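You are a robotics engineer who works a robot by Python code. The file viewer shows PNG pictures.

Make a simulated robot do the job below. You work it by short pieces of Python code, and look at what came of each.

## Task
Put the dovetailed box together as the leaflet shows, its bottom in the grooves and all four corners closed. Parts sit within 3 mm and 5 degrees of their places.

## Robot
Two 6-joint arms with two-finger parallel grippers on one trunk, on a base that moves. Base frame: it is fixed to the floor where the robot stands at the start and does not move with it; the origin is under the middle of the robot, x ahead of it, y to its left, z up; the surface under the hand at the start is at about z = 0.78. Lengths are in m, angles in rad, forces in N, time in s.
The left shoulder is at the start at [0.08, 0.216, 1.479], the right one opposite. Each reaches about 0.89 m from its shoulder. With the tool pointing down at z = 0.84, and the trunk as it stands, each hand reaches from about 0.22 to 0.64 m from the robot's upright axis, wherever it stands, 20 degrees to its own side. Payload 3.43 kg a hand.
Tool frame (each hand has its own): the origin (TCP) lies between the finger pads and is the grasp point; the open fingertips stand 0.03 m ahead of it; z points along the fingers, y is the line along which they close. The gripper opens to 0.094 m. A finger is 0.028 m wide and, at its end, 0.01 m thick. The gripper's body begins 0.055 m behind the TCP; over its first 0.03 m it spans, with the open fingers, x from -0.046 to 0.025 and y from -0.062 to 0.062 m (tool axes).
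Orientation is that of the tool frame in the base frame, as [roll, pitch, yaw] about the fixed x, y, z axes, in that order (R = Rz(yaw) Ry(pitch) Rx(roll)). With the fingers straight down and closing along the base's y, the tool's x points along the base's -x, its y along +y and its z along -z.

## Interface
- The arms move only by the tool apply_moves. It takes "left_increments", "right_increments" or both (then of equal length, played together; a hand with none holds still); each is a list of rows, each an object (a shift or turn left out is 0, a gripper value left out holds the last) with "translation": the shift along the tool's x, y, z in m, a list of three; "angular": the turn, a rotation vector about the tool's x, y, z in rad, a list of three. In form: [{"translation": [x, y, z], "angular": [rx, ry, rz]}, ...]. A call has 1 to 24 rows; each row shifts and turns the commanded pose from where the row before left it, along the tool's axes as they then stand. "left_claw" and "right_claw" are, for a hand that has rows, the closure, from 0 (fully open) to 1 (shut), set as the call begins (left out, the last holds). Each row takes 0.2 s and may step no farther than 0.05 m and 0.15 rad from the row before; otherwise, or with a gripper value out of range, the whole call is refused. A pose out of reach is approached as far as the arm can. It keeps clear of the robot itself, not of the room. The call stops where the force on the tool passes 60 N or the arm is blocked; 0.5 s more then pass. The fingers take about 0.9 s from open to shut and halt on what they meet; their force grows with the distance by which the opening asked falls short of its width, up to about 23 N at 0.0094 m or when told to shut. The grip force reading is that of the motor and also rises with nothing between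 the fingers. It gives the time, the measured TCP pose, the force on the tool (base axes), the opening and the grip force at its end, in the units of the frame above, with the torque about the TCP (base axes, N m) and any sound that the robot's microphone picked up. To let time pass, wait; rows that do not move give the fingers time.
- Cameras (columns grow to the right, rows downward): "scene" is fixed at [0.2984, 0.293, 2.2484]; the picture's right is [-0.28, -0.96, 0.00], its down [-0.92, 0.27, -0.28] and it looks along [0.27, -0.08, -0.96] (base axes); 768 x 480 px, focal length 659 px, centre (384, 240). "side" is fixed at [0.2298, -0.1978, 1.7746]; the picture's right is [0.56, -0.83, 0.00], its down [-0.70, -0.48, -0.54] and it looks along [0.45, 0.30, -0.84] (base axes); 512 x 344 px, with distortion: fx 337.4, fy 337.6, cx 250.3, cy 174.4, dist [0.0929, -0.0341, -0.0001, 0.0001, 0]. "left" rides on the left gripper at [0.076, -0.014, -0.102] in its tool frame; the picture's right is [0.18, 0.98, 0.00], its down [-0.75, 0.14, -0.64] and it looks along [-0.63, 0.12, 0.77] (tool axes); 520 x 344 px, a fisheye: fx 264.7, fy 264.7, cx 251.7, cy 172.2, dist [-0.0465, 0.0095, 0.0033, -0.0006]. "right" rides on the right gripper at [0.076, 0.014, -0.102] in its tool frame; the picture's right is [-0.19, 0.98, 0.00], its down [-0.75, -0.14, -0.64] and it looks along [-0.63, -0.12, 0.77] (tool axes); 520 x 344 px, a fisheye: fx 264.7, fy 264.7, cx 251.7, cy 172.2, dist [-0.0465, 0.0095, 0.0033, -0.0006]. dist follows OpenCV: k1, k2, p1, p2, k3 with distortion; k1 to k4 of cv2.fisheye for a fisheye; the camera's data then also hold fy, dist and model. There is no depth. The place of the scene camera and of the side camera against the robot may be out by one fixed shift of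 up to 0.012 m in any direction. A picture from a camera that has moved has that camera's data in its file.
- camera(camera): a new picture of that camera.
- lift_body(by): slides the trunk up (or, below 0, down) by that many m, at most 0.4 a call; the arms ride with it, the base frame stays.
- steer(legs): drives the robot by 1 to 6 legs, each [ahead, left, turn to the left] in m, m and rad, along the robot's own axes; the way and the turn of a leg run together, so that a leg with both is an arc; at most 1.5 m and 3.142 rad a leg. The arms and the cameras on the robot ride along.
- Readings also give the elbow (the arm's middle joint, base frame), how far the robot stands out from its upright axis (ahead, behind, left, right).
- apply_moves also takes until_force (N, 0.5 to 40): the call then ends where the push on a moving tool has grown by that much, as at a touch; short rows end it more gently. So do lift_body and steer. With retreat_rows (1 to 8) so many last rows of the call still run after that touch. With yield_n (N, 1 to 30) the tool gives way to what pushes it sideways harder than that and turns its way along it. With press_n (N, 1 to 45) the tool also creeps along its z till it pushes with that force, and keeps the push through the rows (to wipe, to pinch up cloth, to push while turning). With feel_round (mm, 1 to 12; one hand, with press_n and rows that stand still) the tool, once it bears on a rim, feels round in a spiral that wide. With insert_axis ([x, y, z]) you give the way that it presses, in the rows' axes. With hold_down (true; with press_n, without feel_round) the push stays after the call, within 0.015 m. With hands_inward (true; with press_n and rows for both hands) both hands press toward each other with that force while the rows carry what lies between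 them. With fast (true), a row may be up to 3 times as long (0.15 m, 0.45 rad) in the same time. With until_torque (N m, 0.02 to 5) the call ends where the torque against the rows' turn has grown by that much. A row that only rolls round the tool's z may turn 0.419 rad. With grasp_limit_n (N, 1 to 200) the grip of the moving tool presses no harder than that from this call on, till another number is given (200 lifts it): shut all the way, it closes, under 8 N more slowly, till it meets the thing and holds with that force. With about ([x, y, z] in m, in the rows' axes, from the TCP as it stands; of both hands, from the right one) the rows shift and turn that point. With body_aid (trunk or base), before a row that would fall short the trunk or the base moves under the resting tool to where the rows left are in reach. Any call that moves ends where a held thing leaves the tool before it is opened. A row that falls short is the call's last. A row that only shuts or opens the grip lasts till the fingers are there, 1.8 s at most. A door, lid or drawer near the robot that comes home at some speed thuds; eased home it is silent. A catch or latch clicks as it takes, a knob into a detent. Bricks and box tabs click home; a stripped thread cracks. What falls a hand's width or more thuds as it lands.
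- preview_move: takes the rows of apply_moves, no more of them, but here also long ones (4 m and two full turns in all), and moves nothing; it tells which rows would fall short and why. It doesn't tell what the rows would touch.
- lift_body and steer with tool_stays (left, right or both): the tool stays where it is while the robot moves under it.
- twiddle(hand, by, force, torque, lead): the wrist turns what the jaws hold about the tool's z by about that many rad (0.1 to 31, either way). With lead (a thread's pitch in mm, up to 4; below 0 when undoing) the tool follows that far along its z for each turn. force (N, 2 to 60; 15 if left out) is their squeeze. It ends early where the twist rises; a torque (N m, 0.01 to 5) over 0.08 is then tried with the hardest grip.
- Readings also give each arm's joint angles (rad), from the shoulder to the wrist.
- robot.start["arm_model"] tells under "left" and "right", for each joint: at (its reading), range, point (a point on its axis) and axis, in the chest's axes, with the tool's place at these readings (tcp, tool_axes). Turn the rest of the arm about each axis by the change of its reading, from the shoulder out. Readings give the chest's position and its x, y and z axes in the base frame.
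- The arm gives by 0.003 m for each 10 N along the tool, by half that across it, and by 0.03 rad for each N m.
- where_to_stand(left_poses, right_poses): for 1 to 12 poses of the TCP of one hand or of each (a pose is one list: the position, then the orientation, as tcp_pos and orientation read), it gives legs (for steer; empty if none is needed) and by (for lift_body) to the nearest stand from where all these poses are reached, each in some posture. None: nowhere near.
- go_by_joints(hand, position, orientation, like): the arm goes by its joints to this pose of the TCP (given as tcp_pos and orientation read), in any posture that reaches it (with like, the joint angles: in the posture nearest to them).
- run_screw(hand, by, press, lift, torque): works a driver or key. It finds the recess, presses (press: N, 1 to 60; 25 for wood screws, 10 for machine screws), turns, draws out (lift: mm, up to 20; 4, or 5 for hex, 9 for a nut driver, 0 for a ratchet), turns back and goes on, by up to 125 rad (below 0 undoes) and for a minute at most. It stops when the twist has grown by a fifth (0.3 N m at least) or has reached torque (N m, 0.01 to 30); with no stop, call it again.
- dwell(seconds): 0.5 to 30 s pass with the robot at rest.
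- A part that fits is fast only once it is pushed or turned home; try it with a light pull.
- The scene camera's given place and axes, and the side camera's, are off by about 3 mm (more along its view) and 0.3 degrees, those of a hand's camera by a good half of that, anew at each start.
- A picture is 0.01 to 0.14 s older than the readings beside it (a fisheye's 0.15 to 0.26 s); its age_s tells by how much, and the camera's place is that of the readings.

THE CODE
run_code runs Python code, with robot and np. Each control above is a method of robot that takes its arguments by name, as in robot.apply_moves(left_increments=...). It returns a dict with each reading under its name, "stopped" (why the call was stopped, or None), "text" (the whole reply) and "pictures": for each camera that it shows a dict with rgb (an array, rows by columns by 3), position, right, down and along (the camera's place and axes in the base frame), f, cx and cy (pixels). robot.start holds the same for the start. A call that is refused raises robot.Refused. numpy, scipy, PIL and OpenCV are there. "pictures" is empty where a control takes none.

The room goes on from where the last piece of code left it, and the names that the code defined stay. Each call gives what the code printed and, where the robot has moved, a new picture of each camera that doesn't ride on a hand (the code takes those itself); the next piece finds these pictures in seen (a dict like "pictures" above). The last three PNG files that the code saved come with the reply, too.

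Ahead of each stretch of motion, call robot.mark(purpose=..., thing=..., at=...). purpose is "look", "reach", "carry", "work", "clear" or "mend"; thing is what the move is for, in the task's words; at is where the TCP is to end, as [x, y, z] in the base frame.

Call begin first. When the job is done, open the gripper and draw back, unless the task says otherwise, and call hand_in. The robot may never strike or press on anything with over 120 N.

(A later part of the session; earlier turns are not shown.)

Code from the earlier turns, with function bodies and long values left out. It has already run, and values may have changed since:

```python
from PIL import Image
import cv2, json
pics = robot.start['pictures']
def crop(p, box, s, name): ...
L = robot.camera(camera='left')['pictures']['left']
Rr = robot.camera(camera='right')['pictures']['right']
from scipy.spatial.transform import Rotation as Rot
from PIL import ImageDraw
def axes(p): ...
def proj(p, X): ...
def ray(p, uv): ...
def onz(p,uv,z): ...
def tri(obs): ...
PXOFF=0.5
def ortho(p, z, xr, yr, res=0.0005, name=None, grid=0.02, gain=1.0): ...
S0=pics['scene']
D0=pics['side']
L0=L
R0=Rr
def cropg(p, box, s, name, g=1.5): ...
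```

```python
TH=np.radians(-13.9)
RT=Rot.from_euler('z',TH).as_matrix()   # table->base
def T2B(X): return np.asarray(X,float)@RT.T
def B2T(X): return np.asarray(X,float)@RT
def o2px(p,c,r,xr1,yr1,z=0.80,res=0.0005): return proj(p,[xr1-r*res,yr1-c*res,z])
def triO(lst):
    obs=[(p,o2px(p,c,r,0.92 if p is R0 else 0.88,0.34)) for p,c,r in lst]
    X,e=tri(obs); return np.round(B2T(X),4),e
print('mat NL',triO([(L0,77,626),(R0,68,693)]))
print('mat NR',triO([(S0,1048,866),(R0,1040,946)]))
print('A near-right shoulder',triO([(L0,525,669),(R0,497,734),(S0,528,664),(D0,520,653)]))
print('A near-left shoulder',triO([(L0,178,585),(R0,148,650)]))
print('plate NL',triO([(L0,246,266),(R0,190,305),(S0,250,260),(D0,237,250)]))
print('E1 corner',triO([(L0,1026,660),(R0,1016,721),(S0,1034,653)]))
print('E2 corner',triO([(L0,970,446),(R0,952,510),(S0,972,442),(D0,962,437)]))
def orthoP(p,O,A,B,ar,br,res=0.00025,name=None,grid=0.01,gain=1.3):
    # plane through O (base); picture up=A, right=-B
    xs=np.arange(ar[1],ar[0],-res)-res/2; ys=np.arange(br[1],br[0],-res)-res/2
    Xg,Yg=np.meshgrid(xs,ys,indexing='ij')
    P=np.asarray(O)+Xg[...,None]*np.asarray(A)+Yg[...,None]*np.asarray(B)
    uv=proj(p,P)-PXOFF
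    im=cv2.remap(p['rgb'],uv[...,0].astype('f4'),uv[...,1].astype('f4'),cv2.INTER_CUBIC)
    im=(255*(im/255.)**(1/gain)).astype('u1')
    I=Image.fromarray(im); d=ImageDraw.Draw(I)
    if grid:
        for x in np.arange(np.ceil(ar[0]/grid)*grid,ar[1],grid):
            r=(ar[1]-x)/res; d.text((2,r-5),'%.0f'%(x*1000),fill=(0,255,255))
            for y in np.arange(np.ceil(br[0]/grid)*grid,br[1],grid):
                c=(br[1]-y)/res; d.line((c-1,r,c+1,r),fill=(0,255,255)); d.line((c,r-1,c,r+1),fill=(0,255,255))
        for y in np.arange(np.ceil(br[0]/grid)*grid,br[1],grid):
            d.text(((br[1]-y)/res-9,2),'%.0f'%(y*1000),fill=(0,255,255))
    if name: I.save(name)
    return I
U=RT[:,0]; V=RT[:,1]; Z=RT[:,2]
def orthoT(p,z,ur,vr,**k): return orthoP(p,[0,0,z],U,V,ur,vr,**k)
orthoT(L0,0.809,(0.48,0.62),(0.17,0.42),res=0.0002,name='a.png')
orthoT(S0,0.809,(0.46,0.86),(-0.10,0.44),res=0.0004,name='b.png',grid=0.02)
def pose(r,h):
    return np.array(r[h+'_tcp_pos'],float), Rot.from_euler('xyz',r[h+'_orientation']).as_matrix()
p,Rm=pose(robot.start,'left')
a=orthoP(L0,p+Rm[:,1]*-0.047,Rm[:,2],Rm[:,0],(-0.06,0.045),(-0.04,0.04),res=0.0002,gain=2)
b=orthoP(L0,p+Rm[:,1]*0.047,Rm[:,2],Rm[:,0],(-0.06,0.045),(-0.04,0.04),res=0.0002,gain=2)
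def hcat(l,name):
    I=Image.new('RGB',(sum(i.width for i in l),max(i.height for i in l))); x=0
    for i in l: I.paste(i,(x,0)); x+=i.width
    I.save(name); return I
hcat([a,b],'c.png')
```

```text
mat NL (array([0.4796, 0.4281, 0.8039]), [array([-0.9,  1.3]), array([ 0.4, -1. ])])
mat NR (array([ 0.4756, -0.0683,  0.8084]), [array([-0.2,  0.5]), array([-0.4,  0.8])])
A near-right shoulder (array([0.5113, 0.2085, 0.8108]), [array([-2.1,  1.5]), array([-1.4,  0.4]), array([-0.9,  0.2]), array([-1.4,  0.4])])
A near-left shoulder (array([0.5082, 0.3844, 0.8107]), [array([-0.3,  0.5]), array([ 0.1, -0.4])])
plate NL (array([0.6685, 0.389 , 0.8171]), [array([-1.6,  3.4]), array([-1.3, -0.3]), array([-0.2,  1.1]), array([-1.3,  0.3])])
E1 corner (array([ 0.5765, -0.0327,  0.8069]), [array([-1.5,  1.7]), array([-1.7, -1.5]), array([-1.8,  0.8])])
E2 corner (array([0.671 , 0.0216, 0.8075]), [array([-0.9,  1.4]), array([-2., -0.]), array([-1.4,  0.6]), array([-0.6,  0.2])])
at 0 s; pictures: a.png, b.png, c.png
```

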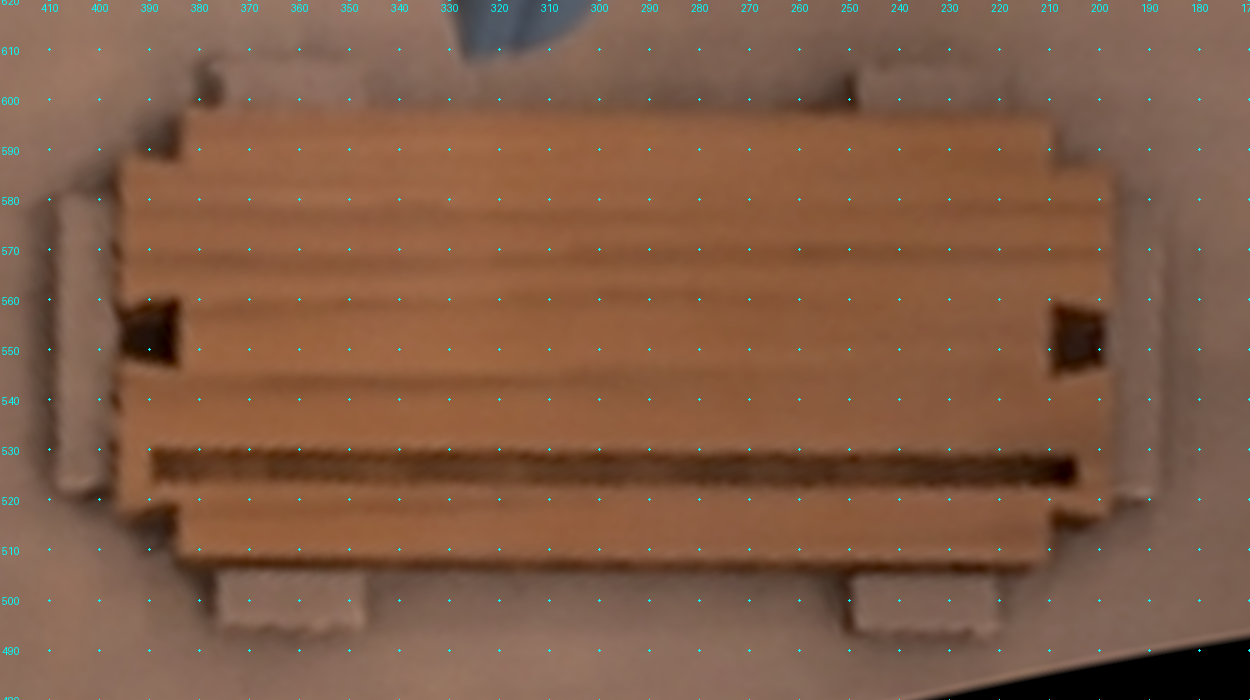

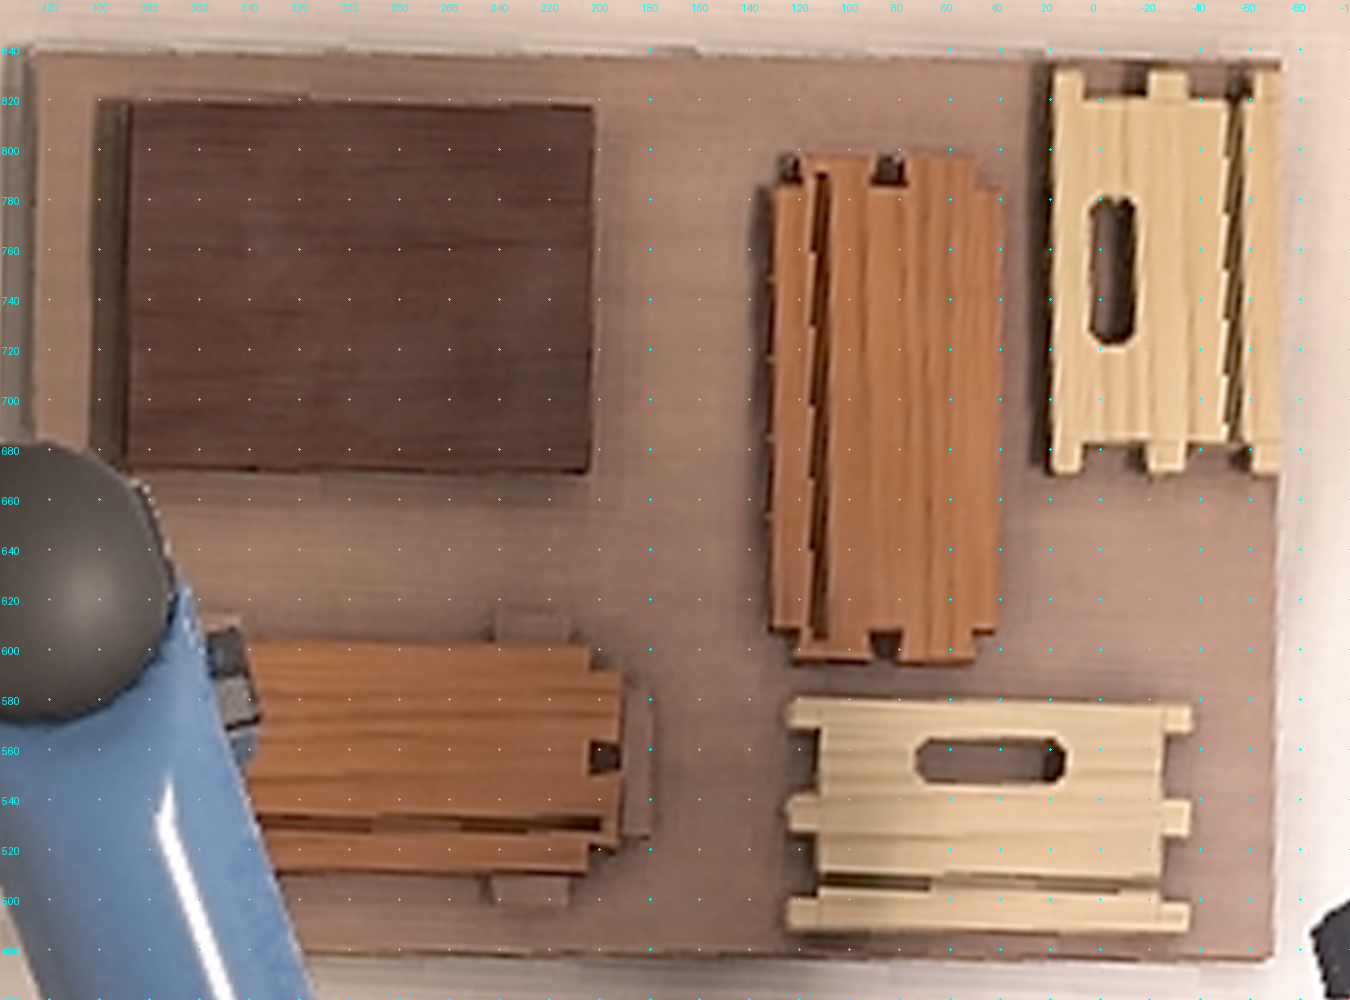

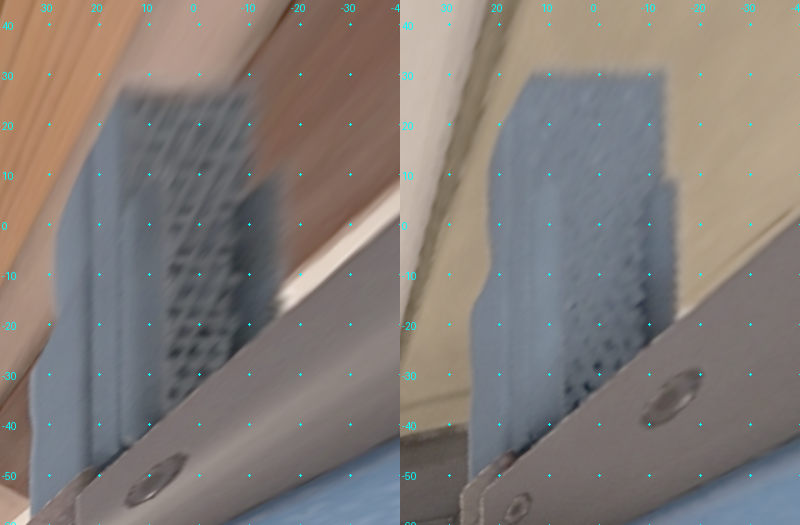

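```python
from scipy.optimize import least_squares
AM=robot.start['arm_model']
JI=[0,1,3,4,5,6]
def rod(a,t):
    K=np.array([[0,-a[2],a[1]],[a[2],0,-a[0]],[-a[1],a[0],0]]); return np.eye(3)+np.sin(t)*K+(1-np.cos(t))*K@K
ARM={}
for h in AM:
    m=AM[h]; ax=np.array(m['axis'])[JI]; ax/=np.linalg.norm(ax,axis=1)[:,None]
    ARM[h]=dict(ax=ax,pt=np.array(m['point'])[JI],q0=np.array(m['at'])[JI],lo=np.array(m['range'])[JI,0],hi=np.array(m['range'])[JI,1],tcp=np.array(m['tcp']),R=np.array(m['tool_axes']).T)
def fk(h,q,full=False):
    a=ARM[h]; R=np.eye(3); t=np.zeros(3); P=[];A=[]
    for i in range(6):
        P.append(R@a['pt'][i]+t); A.append(R@a['ax'][i])
        Ri=rod(a['ax'][i],q[i]-a['q0'][i]); t=t+R@(a['pt'][i]-Ri@a['pt'][i]); R=R@Ri
    p=R@a['tcp']+t; Rr=R@a['R']
    return (p,Rr,np.array(P),np.array(A)) if full else (p,Rr)
def ik(h,p,R,q,lim=False,it=60):
    q=np.array(q,float)
    for k in range(it):
        pp,RR,P,A=fk(h,q,True)
        e=np.r_[p-pp,0.3*Rot.from_matrix(R@RR.T).as_rotvec()]
        if np.linalg.norm(e)<1e-5: break
        J=np.r_[np.cross(A,pp-P).T,0.3*A.T]
        dq=np.linalg.solve(J.T@J+1e-4*np.eye(6),J.T@e); dq*=min(1,0.4/np.abs(dq).max()); q+=dq
        q[2]=max(q[2],0.0)
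    return q,np.linalg.norm(e)
def margin(h,q):
    a=ARM[h]; return np.minimum(q-a['lo'],a['hi']-q)
def toolR(z,x):
    z=np.array(z,float); z/=np.linalg.norm(z); x=np.array(x,float); x=x-z*(x@z); x/=np.linalg.norm(x); return np.c_[x,np.cross(z,x),z]
def ikT(h,pT,RTm,stand,q=None):
    # stand=(u,v,heading rel. table,chest z)
    Rc=Rot.from_euler('z',stand[2]).as_matrix(); c=np.array([stand[0],stand[1],stand[3]])
    p=Rc.T@(np.array(pT)-c); R=Rc.T@RTm
    q=ARM[h]['q0'].copy() if q is None else q
    q,e=ik(h,p,R,q)
    return q,e
al=np.radians(42); s,c=np.sin(al),np.cos(al)
def fromtip(tip,R,d=0.02): return np.array(tip)-R[:,2]*d
poses={}
R_=toolR([0,s,-c],[0,-1,-1]); poses['E1pick']=(fromtip([0.535,0.0,0.81],R_),R_)
R_=toolR([0,-c,-s],[0,-1,1]); poses['E1place']=(fromtip([0.553,0.203,0.925],R_),R_)
R_=toolR([s,0,-c],[-1,0,-1]); poses['E2pick']=(fromtip([0.705,-0.024,0.81],R_),R_)
R_=toolR([0,c,-s],[0,1,1]); poses['E2place']=(fromtip([0.553,0.39,0.925],R_),R_)
R_=toolR([0,0,-1],[-1,0,0]); poses['Bpick']=(fromtip([0.67,0.088,0.81],R_),R_)
R_=toolR([0,0,-1],[0,1,0]); poses['top+']=(fromtip([0.53,0.296,0.95],R_),R_)
R_=toolR([0,0,-1],[0,-1,0]); poses['top-']=(fromtip([0.53,0.296,0.95],R_),R_)
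R_=toolR([1,0,-0.7],[0,1,0]); poses['plate']=(fromtip([0.68,0.296,0.82],R_),R_)
for stand in [(0.1,0.05,0,1.478),(0.1,0.15,0,1.478),(0.1,0.25,0,1.478),(0.1,0.35,0,1.478)]:
    print(stand)
    for n,(p,R_) in poses.items():
        out=''
        for h in ('left','right'):
            q,e=ikT(h,p,R_,stand); q[5]=(q[5]+np.pi)%(2*np.pi)-np.pi
            out+=' %s %s e%.3f m%.2f'%(h[0],np.round(q,2),e,margin(h,q).min())
        print('  %-8s'%n,out)
```

```text
(0.1, 0.05, 0, 1.478)
  E1pick    l [-0.86  0.83  0.   -0.42 -1.43  2.63] e0.059 m-0.03 r [-0.04  0.09  1.13  0.77 -1.29 -1.78] e0.000 m0.72
  E1place   l [ 0.27  0.09  1.45  0.82 -1.75  1.37] e0.000 m0.25 r [-0.96  0.74  0.59 -0.45 -1.96 -0.64] e0.076 m0.05
  E2pick    l [-0.66  0.62  0.29 -0.98 -0.5   1.44] e0.006 m0.26 r [-0.36  0.24  0.93 -0.49 -0.52  0.71] e0.000 m0.89
  E2place   l [-0.11  0.06  1.49 -0.83 -1.64 -1.48] e0.000 m0.36 r [-0.81  0.66  0.58  0.84 -0.76  1.89] e0.000 m0.55
  Bpick     l [-0.35  0.76  0.22  0.   -0.98  0.35] e0.000 m0.18 r [-0.48  0.7   0.41  0.   -1.11  0.48] e0.027 m0.38
  top+      l [ 0.09  0.    1.87  0.   -1.87 -1.66] e0.000 m0.13 r [-0.92  0.71  0.81  0.   -1.52  2.49] e0.000 m0.48
  top-      l [ 0.09  0.    1.87  0.   -1.87  1.48] e0.000 m0.13 r [-0.92  0.71  0.81  0.   -1.52 -0.65] e0.000 m0.48
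  plate     l [ 0.1   0.02  1.11  0.42 -0.19 -2.04] e0.000 m0.96 r [-0.97  0.62  0.4  -1.   -0.66 -3.13] e0.099 m-0.13
(0.1, 0.15, 0, 1.478)
  E1pick    l [-0.97  0.9   0.   -0.34 -1.51  2.68] e0.117 m-0.03 r [ 0.23  0.12  1.09  0.71 -1.46 -1.98] e0.000 m0.55
  E1place   l [ 0.01  0.05  1.5   0.84 -1.57  1.55] e0.000 m0.44 r [-0.86  0.71  0.54 -0.52 -1.89 -0.7 ] e0.017 m0.12
  E2pick    l [-0.8   0.82  0.   -0.91 -0.46  1.49] e0.070 m-0.03 r [-0.11  0.16  1.04 -0.16 -0.48  0.23] e0.000 m1.01
  E2place   l [-0.37  0.13  1.41 -0.8  -1.82 -1.29] e0.000 m0.19 r [-0.66  0.36  1.09  0.77 -1.01  1.95] e0.000 m1.00
  Bpick     l [-0.52  0.82  0.17  0.   -0.98  0.52] e0.041 m0.14 r [-0.3   0.64  0.47  0.   -1.11  0.3 ] e0.000 m0.43
  top+      l [-0.2   0.02  1.85  0.   -1.87 -1.37] e0.000 m0.14 r [-0.8   0.43  1.29  0.   -1.72  2.37] e0.000 m0.29
  top-      l [-0.2   0.02  1.86  0.   -1.87  1.77] e0.000 m0.14 r [-0.8   0.43  1.29  0.   -1.72 -0.77] e0.000 m0.29
  plate     l [-0.22  0.04  1.09 -0.78 -0.25 -0.68] e0.000 m1.06 r [-0.85  0.48  0.55 -1.18 -0.64 -3.04] e0.032 m-0.04
(0.1, 0.25, 0, 1.478)
  E1pick    l [-1.05  0.68  0.59 -0.3  -1.77  2.63] e0.165 m0.23 r [ 0.48  0.24  0.93  0.64 -1.57 -2.19] e0.000 m0.44
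  E1place   l [-0.25  0.09  1.46  0.83 -1.37  1.72] e0.000 m0.64 r [-0.73  0.47  0.91 -0.63 -1.94 -0.9 ] e0.000 m0.07
  E2pick    l [-0.92  0.89  0.   -0.71 -0.52  1.36] e0.128 m-0.03 r [ 0.15  0.17  1.03  0.22 -0.48 -0.31] e0.000 m1.00
  E2place   l [-0.58  0.27  1.22 -0.73 -1.93 -1.1 ] e0.000 m0.08 r [-0.47  0.18  1.33  0.79 -1.19  1.86] e0.000 m0.81
  Bpick     l [-0.66  0.76  0.4   0.   -1.14  0.66] e0.079 m0.37 r [-0.11  0.51  0.71  0.   -1.22  0.11] e0.000 m0.68
  top+      l [-0.45  0.1   1.75  0.   -1.85 -1.12] e0.000 m0.15 r [-0.64  0.23  1.58  0.   -1.81  2.21] e0.000 m0.19
  top-      l [-0.45  0.1   1.75  0.   -1.86  2.02] e0.000 m0.15 r [-0.64  0.23  1.58  0.   -1.81 -0.93] e0.000 m0.19
  plate     l [-0.49  0.15  0.95 -1.13 -0.44 -0.19] e0.000 m0.91 r [-0.69  0.37  0.63 -1.31 -0.57 -3.  ] e0.000 m-0.00
(0.1, 0.35, 0, 1.478)
  E1pick    l [-1.11  0.77  0.52 -0.24 -1.86  2.69] e0.246 m0.15 r [ 0.68  0.5   0.5   0.55 -1.53 -2.42] e0.000 m0.47
  E1place   l [-0.48  0.19  1.32  0.79 -1.18  1.87] e0.000 m0.83 r [-0.56  0.26  1.24 -0.73 -1.92 -1.11] e0.000 m0.09
  E2pick    l [-1.01  0.95  0.   -0.59 -0.59  1.29] e0.189 m-0.03 r [ 0.4   0.26  0.89  0.54 -0.53 -0.78] e0.000 m0.86
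  E2place   l [-0.74  0.49  0.88 -0.63 -1.94 -0.88] e0.000 m0.07 r [-0.23  0.08  1.46  0.83 -1.38  1.71] e0.000 m0.62
  Bpick     l [-0.77  0.81  0.4   0.   -1.18  0.77] e0.131 m0.37 r [ 0.09  0.5   0.72 -0.   -1.22 -0.09] e0.000 m0.69
  top+      l [-0.66  0.25  1.56  0.   -1.81 -0.91] e0.000 m0.20 r [-0.43  0.09  1.76  0.   -1.86  2.  ] e0.000 m0.15
  top-      l [-0.66  0.25  1.56  0.   -1.81  2.23] e0.000 m0.20 r [-0.43  0.09  1.76  0.   -1.86 -1.14] e0.000 m0.15
  plate     l [-0.71  0.39  0.58 -1.34 -0.58  0.18] e0.000 m0.55 r [-0.47  0.14  0.96 -1.11 -0.43  2.93] e0.000 m0.07
at 0 s; pictures: none, as the robot has not moved
```

```python
def asrow(pT,R_): return list(np.round(T2B(pT),4))+list(np.round(Rot.from_matrix(RT@R_).as_euler('xyz'),4))
rp=[[float(x) for x in asrow(*poses[n])] for n in ('E1pick','E1place','E2pick','E2place','Bpick')]
lp=[[float(x) for x in asrow(*poses[n])] for n in ('top+','plate')]
r=robot.where_to_stand(left_poses=lp,right_poses=rp); print(r['text'])
for su in (0.06,0.09,0.12):
  for sv in (0.26,0.30,0.34):
    stand=(su,sv,0,1.478); out=''
    for n,h in (('E1pick','right'),('E1place','right'),('E2pick','right'),('E2place','right'),('Bpick','right'),('top+','left'),('plate','left')):
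        q,e=ikT(h,*poses[n],stand); q[5]=(q[5]+np.pi)%(2*np.pi)-np.pi
        out+=' %s %.2f%s'%(n,margin(h,q).min(),'!' if e>1e-3 else '')
    print(stand,out)
```

```text
legs: None
by: None
(0.06, 0.26, 0, 1.478)  E1pick 0.53 E1place 0.17 E2pick 0.78 E2place 0.80 Bpick 0.41! top+ 0.18 plate 0.69
(0.06, 0.3, 0, 1.478)  E1pick 0.40 E1place 0.14 E2pick 0.72 E2place 0.72 Bpick 0.39! top+ 0.20 plate 0.52
(0.06, 0.34, 0, 1.478)  E1pick -0.03! E1place 0.15 E2pick 0.63 E2place 0.65 Bpick 0.41! top+ 0.23 plate 0.21!
(0.09, 0.26, 0, 1.478)  E1pick 0.46 E1place 0.09 E2pick 0.94 E2place 0.79 Bpick 0.59 top+ 0.16 plate 0.85
(0.09, 0.3, 0, 1.478)  E1pick 0.45 E1place 0.08 E2pick 0.90 E2place 0.72 Bpick 0.61 top+ 0.18 plate 0.72
(0.09, 0.34, 0, 1.478)  E1pick 0.44 E1place 0.10 E2pick 0.83 E2place 0.64 Bpick 0.60 top+ 0.20 plate 0.53
(0.12, 0.26, 0, 1.478)  E1pick 0.40 E1place 0.02 E2pick 1.07 E2place 0.80 Bpick 0.72 top+ 0.14 plate 0.97
(0.12, 0.3, 0, 1.478)  E1pick 0.39 E1place 0.02 E2pick 1.03 E2place 0.73 Bpick 0.72 top+ 0.16 plate 0.86
(0.12, 0.34, 0, 1.478)  E1pick 0.40 E1place 0.05 E2pick 0.97 E2place 0.65 Bpick 0.72 top+ 0.18 plate 0.72
at 0 s; pictures: scene, side
```

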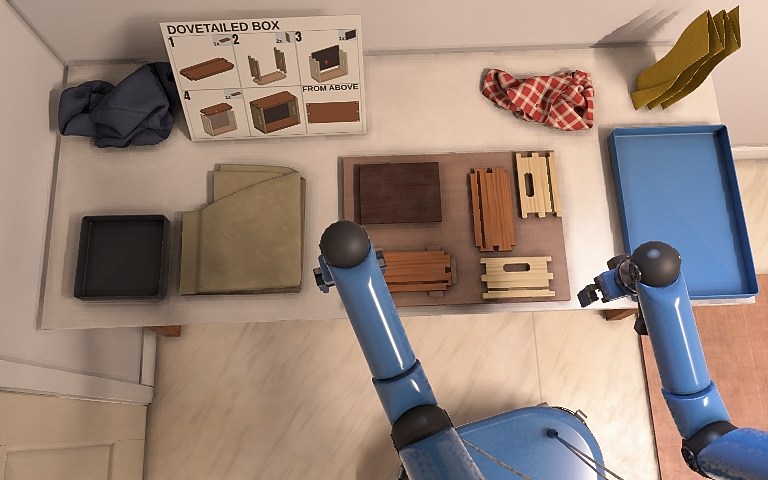

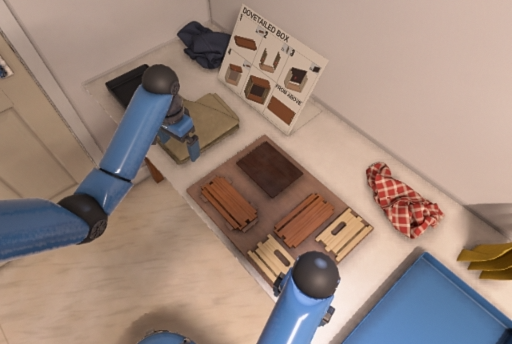

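```python
def standof(r):
    if r.get('legs') is None: return None
    x=np.zeros(2); th=0
    for a,l,t in r['legs']:
        M=np.eye(2) if abs(t)<1e-6 else np.array([[np.sin(t),-(1-np.cos(t))],[1-np.cos(t),np.sin(t)]])/t
        x+=Rot.from_euler('z',th).as_matrix()[:2,:2]@M@np.array([a,l]); th+=t
    return np.round(B2T([x[0],x[1],0])[:2],3), round(th-TH,3), r['by']
for nm,kw in (('E1',dict(right_poses=rp[:2])),('E1place',dict(right_poses=rp[1:2])),('E2',dict(right_poses=rp[2:4])),('allR',dict(right_poses=rp)),('L',dict(left_poses=lp))):
    r=robot.where_to_stand(**kw); print(nm,r['text'].replace('\n',' '),standof(r))
```

```text
E1 legs: None by: None None
E1place legs: [[0.225, 0.375, 0.0]] by: 0.0 (array([0.128, 0.418]), np.float64(0.243), 0.0)
E2 legs: [[0.075, 0.075, 0.0]] by: -0.2 (array([0.055, 0.091]), np.float64(0.243), -0.2)
allR legs: None by: None None
L legs: [[0.3, 0.0, 0.0]] by: 0.0 (array([0.291, 0.072]), np.float64(0.243), 0.0)
at 0 s; pictures: scene, side
```

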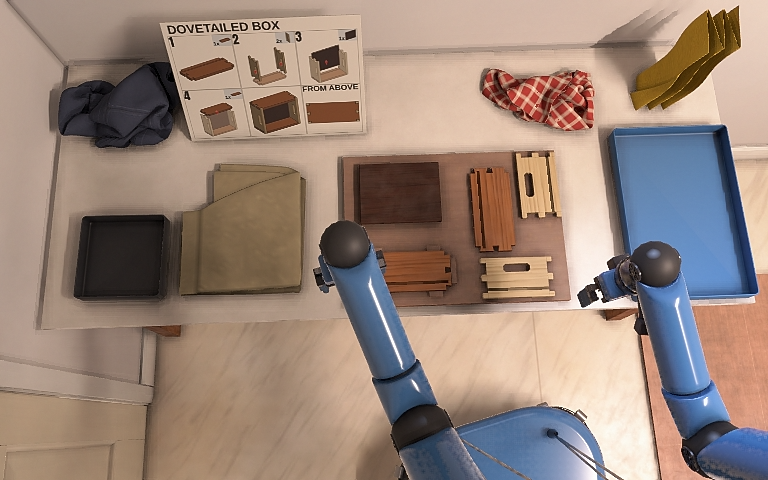

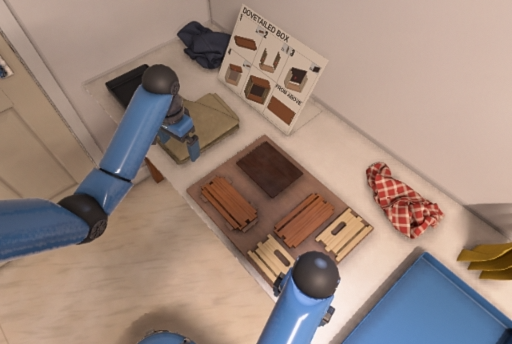

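```python
def mkrow(p0,R0_,p1,R1):
    return {'translation':[float(x) for x in R0_.T@(p1-p0)],'angular':[float(x) for x in Rot.from_matrix(R0_.T@R1).as_rotvec()]}
def mkrows(p0,R0_,lst):
    rows=[]
    for p1,R1 in lst:
        rows.append(mkrow(p0,R0_,p1,R1)); p0,R0_=p1,R1
    return rows
stand=(0.09,0.28,0,1.478)
def rel(pT,R_,dz=0): return np.array(pT)-np.array([stand[0],stand[1],-dz]),R_
p0,R0_=pose(robot.start,'right')
seq=[rel(*poses['E1pick'],0.08),rel(*poses['E1pick']),rel(*poses['E1pick'],0.12),rel(*poses['E1place'],0.04),rel(*poses['E1place']),rel(*poses['E1place'],0.06),rel(*poses['E2pick'],0.15),rel(*poses['E2pick']),rel(*poses['E2pick'],0.2),rel(*poses['E2place'],0.1),rel(*poses['E2place'])]
r=robot.preview_move(right_increments=mkrows(p0,R0_,seq)); print(r['text']); print(r.keys())
```

```text
right hand would fall short: row 4, 6, 7 (row 4: joint 5 at its end (1 is at the shoulder); short by 0.02 m and 0.14 rad; another posture of the arm reaches the last pose; with body_aid the robot looks for a place from which the rows are in reach)
dict_keys(['stopped', 'text', 'right hand would fall short', 'pictures'])
at 0 s; pictures: scene, side
```

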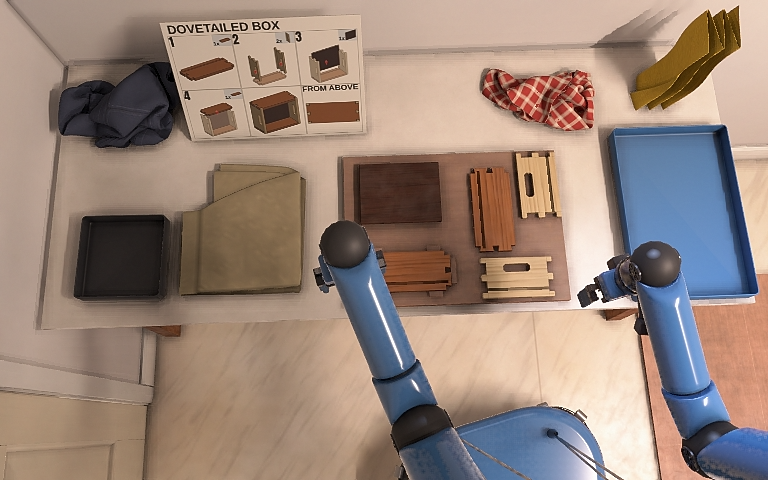

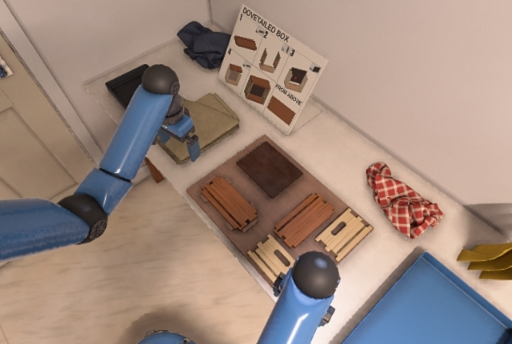

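```python
def e1poses(al,hg,hover=0.025):
    s,c=np.sin(al),np.cos(al)
    Ra=toolR([0,s,-c],[0,-1,-1]); Rb=toolR([0,-c,-s],[0,-1,1])
    return (fromtip([0.535,0.125-hg,0.805],Ra,0.012),Ra),(fromtip([0.553,0.203,0.797+hg+hover],Rb,0.012),Rb)
for stand in [(0.06,0.28,0,1.478),(0.09,0.28,0,1.478),(0.06,0.28,0,1.50),(0.09,0.34,0,1.50),(0.06,0.28,-0.15,1.478),(0.09,0.28,0.15,1.478)]:
  for a in (35,42,50):
    out=''
    for hg in (0.08,0.10,0.125):
        A_,B_=e1poses(np.radians(a),hg)
        q1,e1=ikT('right',*A_,stand); q2,e2=ikT('right',*B_,stand)
        out+=' | hg %.3f pick m%.2f el%.2f place m%.2f el%.2f %s'%(hg,margin('right',q1).min(),q1[2],margin('right',q2).min(),q2[2],'!' if max(e1,e2)>1e-3 else '')
    print(stand,a,out)
```

```text
(0.06, 0.28, 0, 1.478) 35  | hg 0.080 pick m0.59 el0.85 place m0.08 el0.11 ! | hg 0.100 pick m0.58 el0.81 place m0.21 el0.52  | hg 0.125 pick m0.57 el0.74 place m0.10 el0.74 
(0.06, 0.28, 0, 1.478) 42  | hg 0.080 pick m0.58 el0.66 place m0.26 el0.65  | hg 0.100 pick m0.55 el0.58 place m0.18 el0.80  | hg 0.125 pick m0.40 el0.44 place m0.10 el0.94 
(0.06, 0.28, 0, 1.478) 50  | hg 0.080 pick m0.07 el0.10 place m0.24 el0.90 ! | hg 0.100 pick m-0.03 el0.00 place m0.18 el1.00 ! | hg 0.125 pick m-0.03 el0.00 place m0.10 el1.11 !
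(0.09, 0.28, 0, 1.478) 35  | hg 0.080 pick m0.53 el1.00 place m0.19 el0.60  | hg 0.100 pick m0.52 el0.97 place m0.11 el0.77  | hg 0.125 pick m0.51 el0.91 place m0.02 el0.92 
(0.09, 0.28, 0, 1.478) 42  | hg 0.080 pick m0.51 el0.85 place m0.17 el0.85  | hg 0.100 pick m0.50 el0.80 place m0.10 el0.96  | hg 0.125 pick m0.50 el0.72 place m0.03 el1.08 
(0.09, 0.28, 0, 1.478) 50  | hg 0.080 pick m0.52 el0.58 place m0.18 el1.05  | hg 0.100 pick m0.43 el0.47 place m0.12 el1.14  | hg 0.125 pick m0.20 el0.23 place m0.05 el1.23 !
(0.06, 0.28, 0, 1.5) 35  | hg 0.080 pick m0.63 el0.67 place m0.29 el0.41 ! | hg 0.100 pick m0.57 el0.60 place m0.28 el0.32 ! | hg 0.125 pick m0.45 el0.48 place m0.19 el0.55 
(0.06, 0.28, 0, 1.5) 42  | hg 0.080 pick m0.18 el0.22 place m0.31 el0.34  | hg 0.100 pick m0.07 el0.10 place m0.27 el0.63 ! | hg 0.125 pick m-0.03 el0.00 place m0.17 el0.82 !
(0.06, 0.28, 0, 1.5) 50  | hg 0.080 pick m-0.03 el0.00 place m0.33 el0.76 ! | hg 0.100 pick m-0.03 el0.00 place m0.25 el0.88 ! | hg 0.125 pick m-0.03 el0.00 place m0.17 el1.01 !
(0.09, 0.34, 0, 1.5) 35  | hg 0.080 pick m0.61 el0.69 place m0.24 el0.74  | hg 0.100 pick m0.56 el0.60 place m0.17 el0.88  | hg 0.125 pick m0.39 el0.42 place m0.10 el1.02 
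(0.09, 0.34, 0, 1.5) 42  | hg 0.080 pick m0.18 el0.22 place m0.24 el0.94  | hg 0.100 pick m0.11 el0.14 place m0.18 el1.05 ! | hg 0.125 pick m-0.03 el0.00 place m0.11 el1.16 !
(0.09, 0.34, 0, 1.5) 50  | hg 0.080 pick m-0.03 el0.00 place m0.26 el1.11 ! | hg 0.100 pick m-0.03 el0.00 place m0.20 el1.20 ! | hg 0.125 pick m-0.03 el0.00 place m0.13 el1.30 !
(0.06, 0.28, -0.15, 1.478) 35  | hg 0.080 pick m0.61 el0.64 place m0.26 el0.43 ! | hg 0.100 pick m0.54 el0.58 place m0.23 el0.45 ! | hg 0.125 pick m0.42 el0.46 place m0.18 el0.22 !
(0.06, 0.28, -0.15, 1.478) 42  | hg 0.080 pick m0.18 el0.22 place m0.33 el0.47 ! | hg 0.100 pick m0.05 el0.08 place m0.33 el0.40 ! | hg 0.125 pick m0.36 el0.39 place m0.20 el0.67 !
(0.06, 0.28, -0.15, 1.478) 50  | hg 0.080 pick m0.51 el0.55 place m0.36 el0.61 ! | hg 0.100 pick m0.52 el0.55 place m0.27 el0.76 ! | hg 0.125 pick m0.49 el0.55 place m0.18 el0.90 !
(0.09, 0.28, 0.15, 1.478) 35  | hg 0.080 pick m0.48 el1.11 place m0.09 el0.88  | hg 0.100 pick m0.46 el1.07 place m0.03 el0.99  | hg 0.125 pick m0.45 el1.01 place m-0.04 el1.11 
(0.09, 0.28, 0.15, 1.478) 42  | hg 0.080 pick m0.45 el0.97 place m0.10 el1.05  | hg 0.100 pick m0.44 el0.92 place m0.04 el1.15  | hg 0.125 pick m0.43 el0.84 place m-0.02 el1.25 
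(0.09, 0.28, 0.15, 1.478) 50  | hg 0.080 pick m0.43 el0.74 place m0.12 el1.21  | hg 0.100 pick m0.43 el0.67 place m0.07 el1.29  | hg 0.125 pick m0.45 el0.53 place m-0.00 el1.38
at 0 s; pictures: none, as the robot has not moved
```

```python
def leg_to(cur,tgt):
    th=tgt[2]-cur[2]; d=Rot.from_euler('z',-cur[2]).as_matrix()[:2,:2]@(np.array(tgt[:2])-np.array(cur[:2]))
    M=np.eye(2) if abs(th)<1e-6 else np.array([[np.sin(th),-(1-np.cos(th))],[1-np.cos(th),np.sin(th)]])/th
    v=np.linalg.solve(M,d); return [float(v[0]),float(v[1]),float(th)]
tb=T2B([0.09,0.28,0]); leg=leg_to([0,0,0],[tb[0],tb[1],TH]); print(leg)
robot.mark(purpose='reach',thing='first end of the box',at=[float(x) for x in T2B([0.51,0.09,1.013])])
r=robot.steer(legs=[leg]); print(r['text'])
ST=r
def snap(h): return robot.camera(camera=h)['pictures'][h]
L1=snap('left'); R1=snap('right')
crop(L1,(0,0,520,344),2.5,'l.png'); crop(R1,(0,0,520,344),2.5,'r.png')
```

```text
[0.12352226015776706, 0.26770833014997625, -0.2426007660272118]
t: 2.6
left_tcp_pos: [0.7826, 0.3834, 1.0643]
left_orientation: [-3.14, -0.003, 2.898]
left_force: [0.5, 0.3, 0.4]
left_moment: [0.0, 0.04, 0.02]
left_width: 0.0941
left_grasp_force: 0.2
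left_joint angles: [0.124, 0.463, 0.0, 1.541, 0.0, -2.004, -0.124]
left_elbow: [0.4808, 0.419, 1.1734]
right_tcp_pos: [0.5194, -0.0326, 1.0127]
right_orientation: [3.141, 0.002, 2.897]
right_force: [0.8, -0.1, 0.3]
right_moment: [-0.01, -0.01, 0.01]
right_width: 0.094
right_grasp_force: 0.1
right_joint angles: [-0.073, 0.0, 0.0, 2.012, 0.0, -2.009, 0.075]
right_elbow: [0.2179, 0.0165, 1.1161]
trunk travel left (down, up): [-0.81, 0.03]
robot x, y, heading: [0.1558, 0.2518, -0.249]
stands out: [0.622, 0.39, 0.365, 0.377]
chest position: [0.159, 0.2525, 1.4788]
chest axes: [[0.9701, -0.2428, -0.0011], [0.2428, 0.9701, -0.0013], [0.0014, 0.001, 1.0]]
at 3 s; pictures: scene, side, l.png, r.png
```

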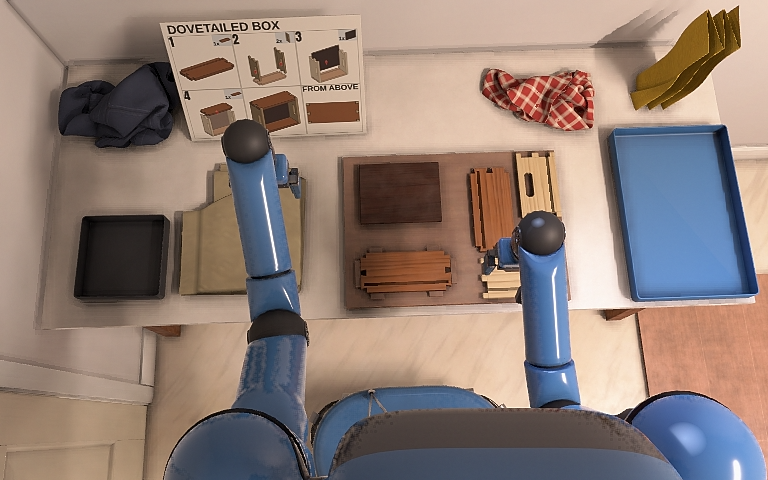

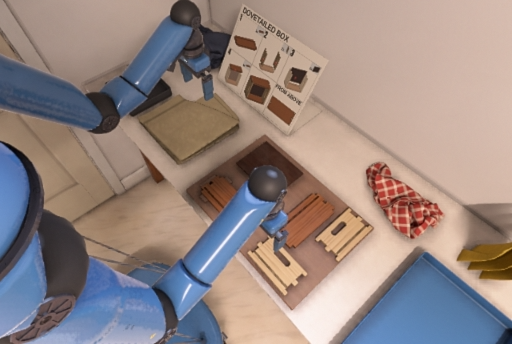

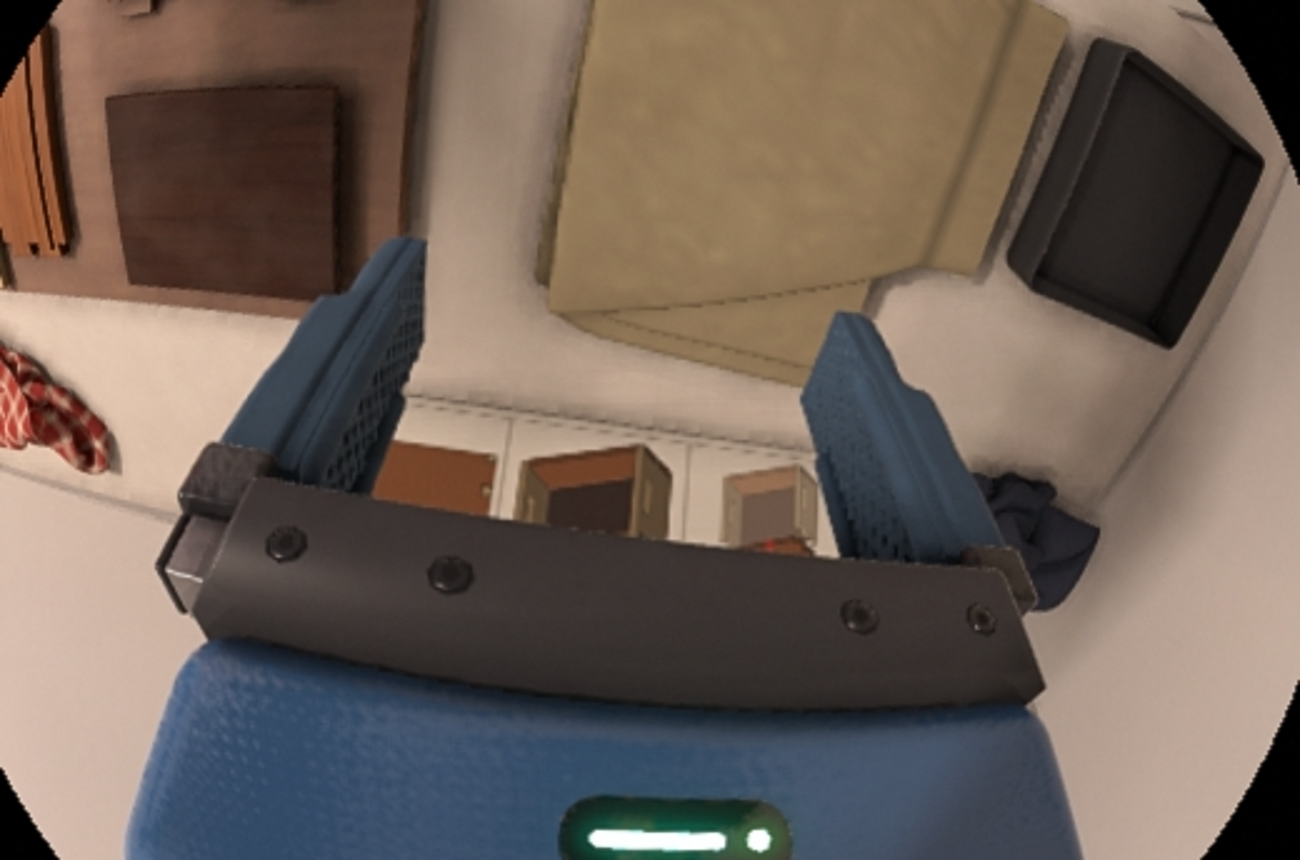

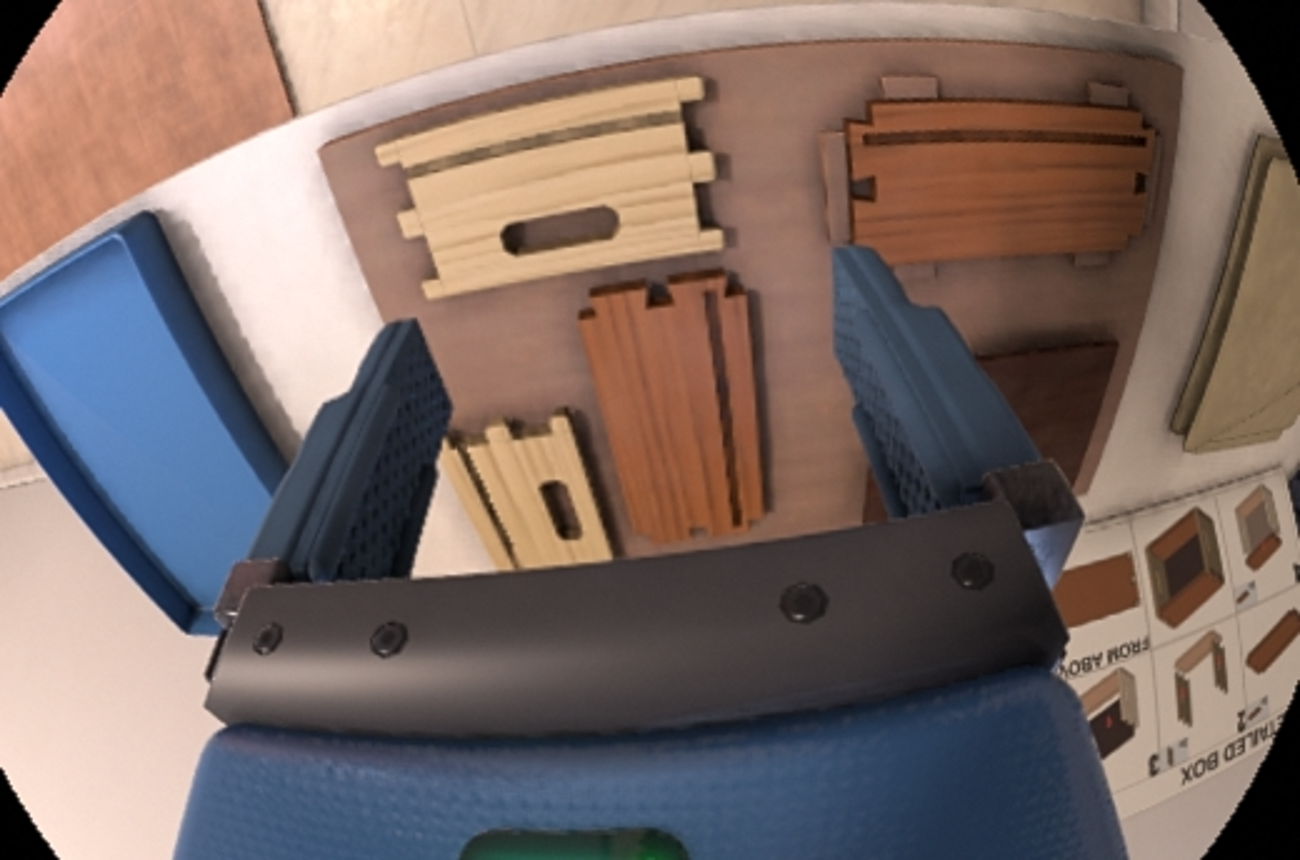

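```python
S1=seen['scene']; D1=seen['side']
orthoT(R1,0.809,(0.47,0.62),(-0.06,0.15),res=0.00018,name='a.png',gain=1.0)
orthoT(R1,0.809,(0.48,0.62),(0.17,0.42),res=0.0002,name='b.png')
orthoT(L1,0.819,(0.64,0.86),(0.17,0.47),res=0.00025,name='c.png',gain=1.8)
for r_,P_,h in ((robot.start,L0,'left'),(robot.start,R0,'right'),(ST,L1,'left'),(ST,R1,'right')):
    p,Rm=pose(r_,h); print(h,np.round(Rm.T@(P_['position']-p),4),np.round(Rm.T@axes(P_).T,4).T.ravel())
```

```text
left [ 0.0771 -0.0142 -0.1004] [ 1.848e-01  9.828e-01  5.000e-04 -7.520e-01  1.417e-01 -6.437e-01
 -6.327e-01  1.186e-01  7.652e-01]
right [ 0.0757  0.015  -0.1033] [-0.1852  0.9827 -0.0013 -0.7527 -0.1427 -0.6428 -0.6318 -0.118   0.7661]
left [ 0.0756 -0.016  -0.0996] [ 0.1827  0.9832  0.0017 -0.752   0.1408 -0.6439 -0.6333  0.1163  0.7651]
right [ 0.0764  0.0147 -0.1031] [-0.1862  0.9825  0.001  -0.7526 -0.142  -0.643  -0.6316 -0.1205  0.7659]
at 3 s; pictures: a.png, b.png, c.png
```

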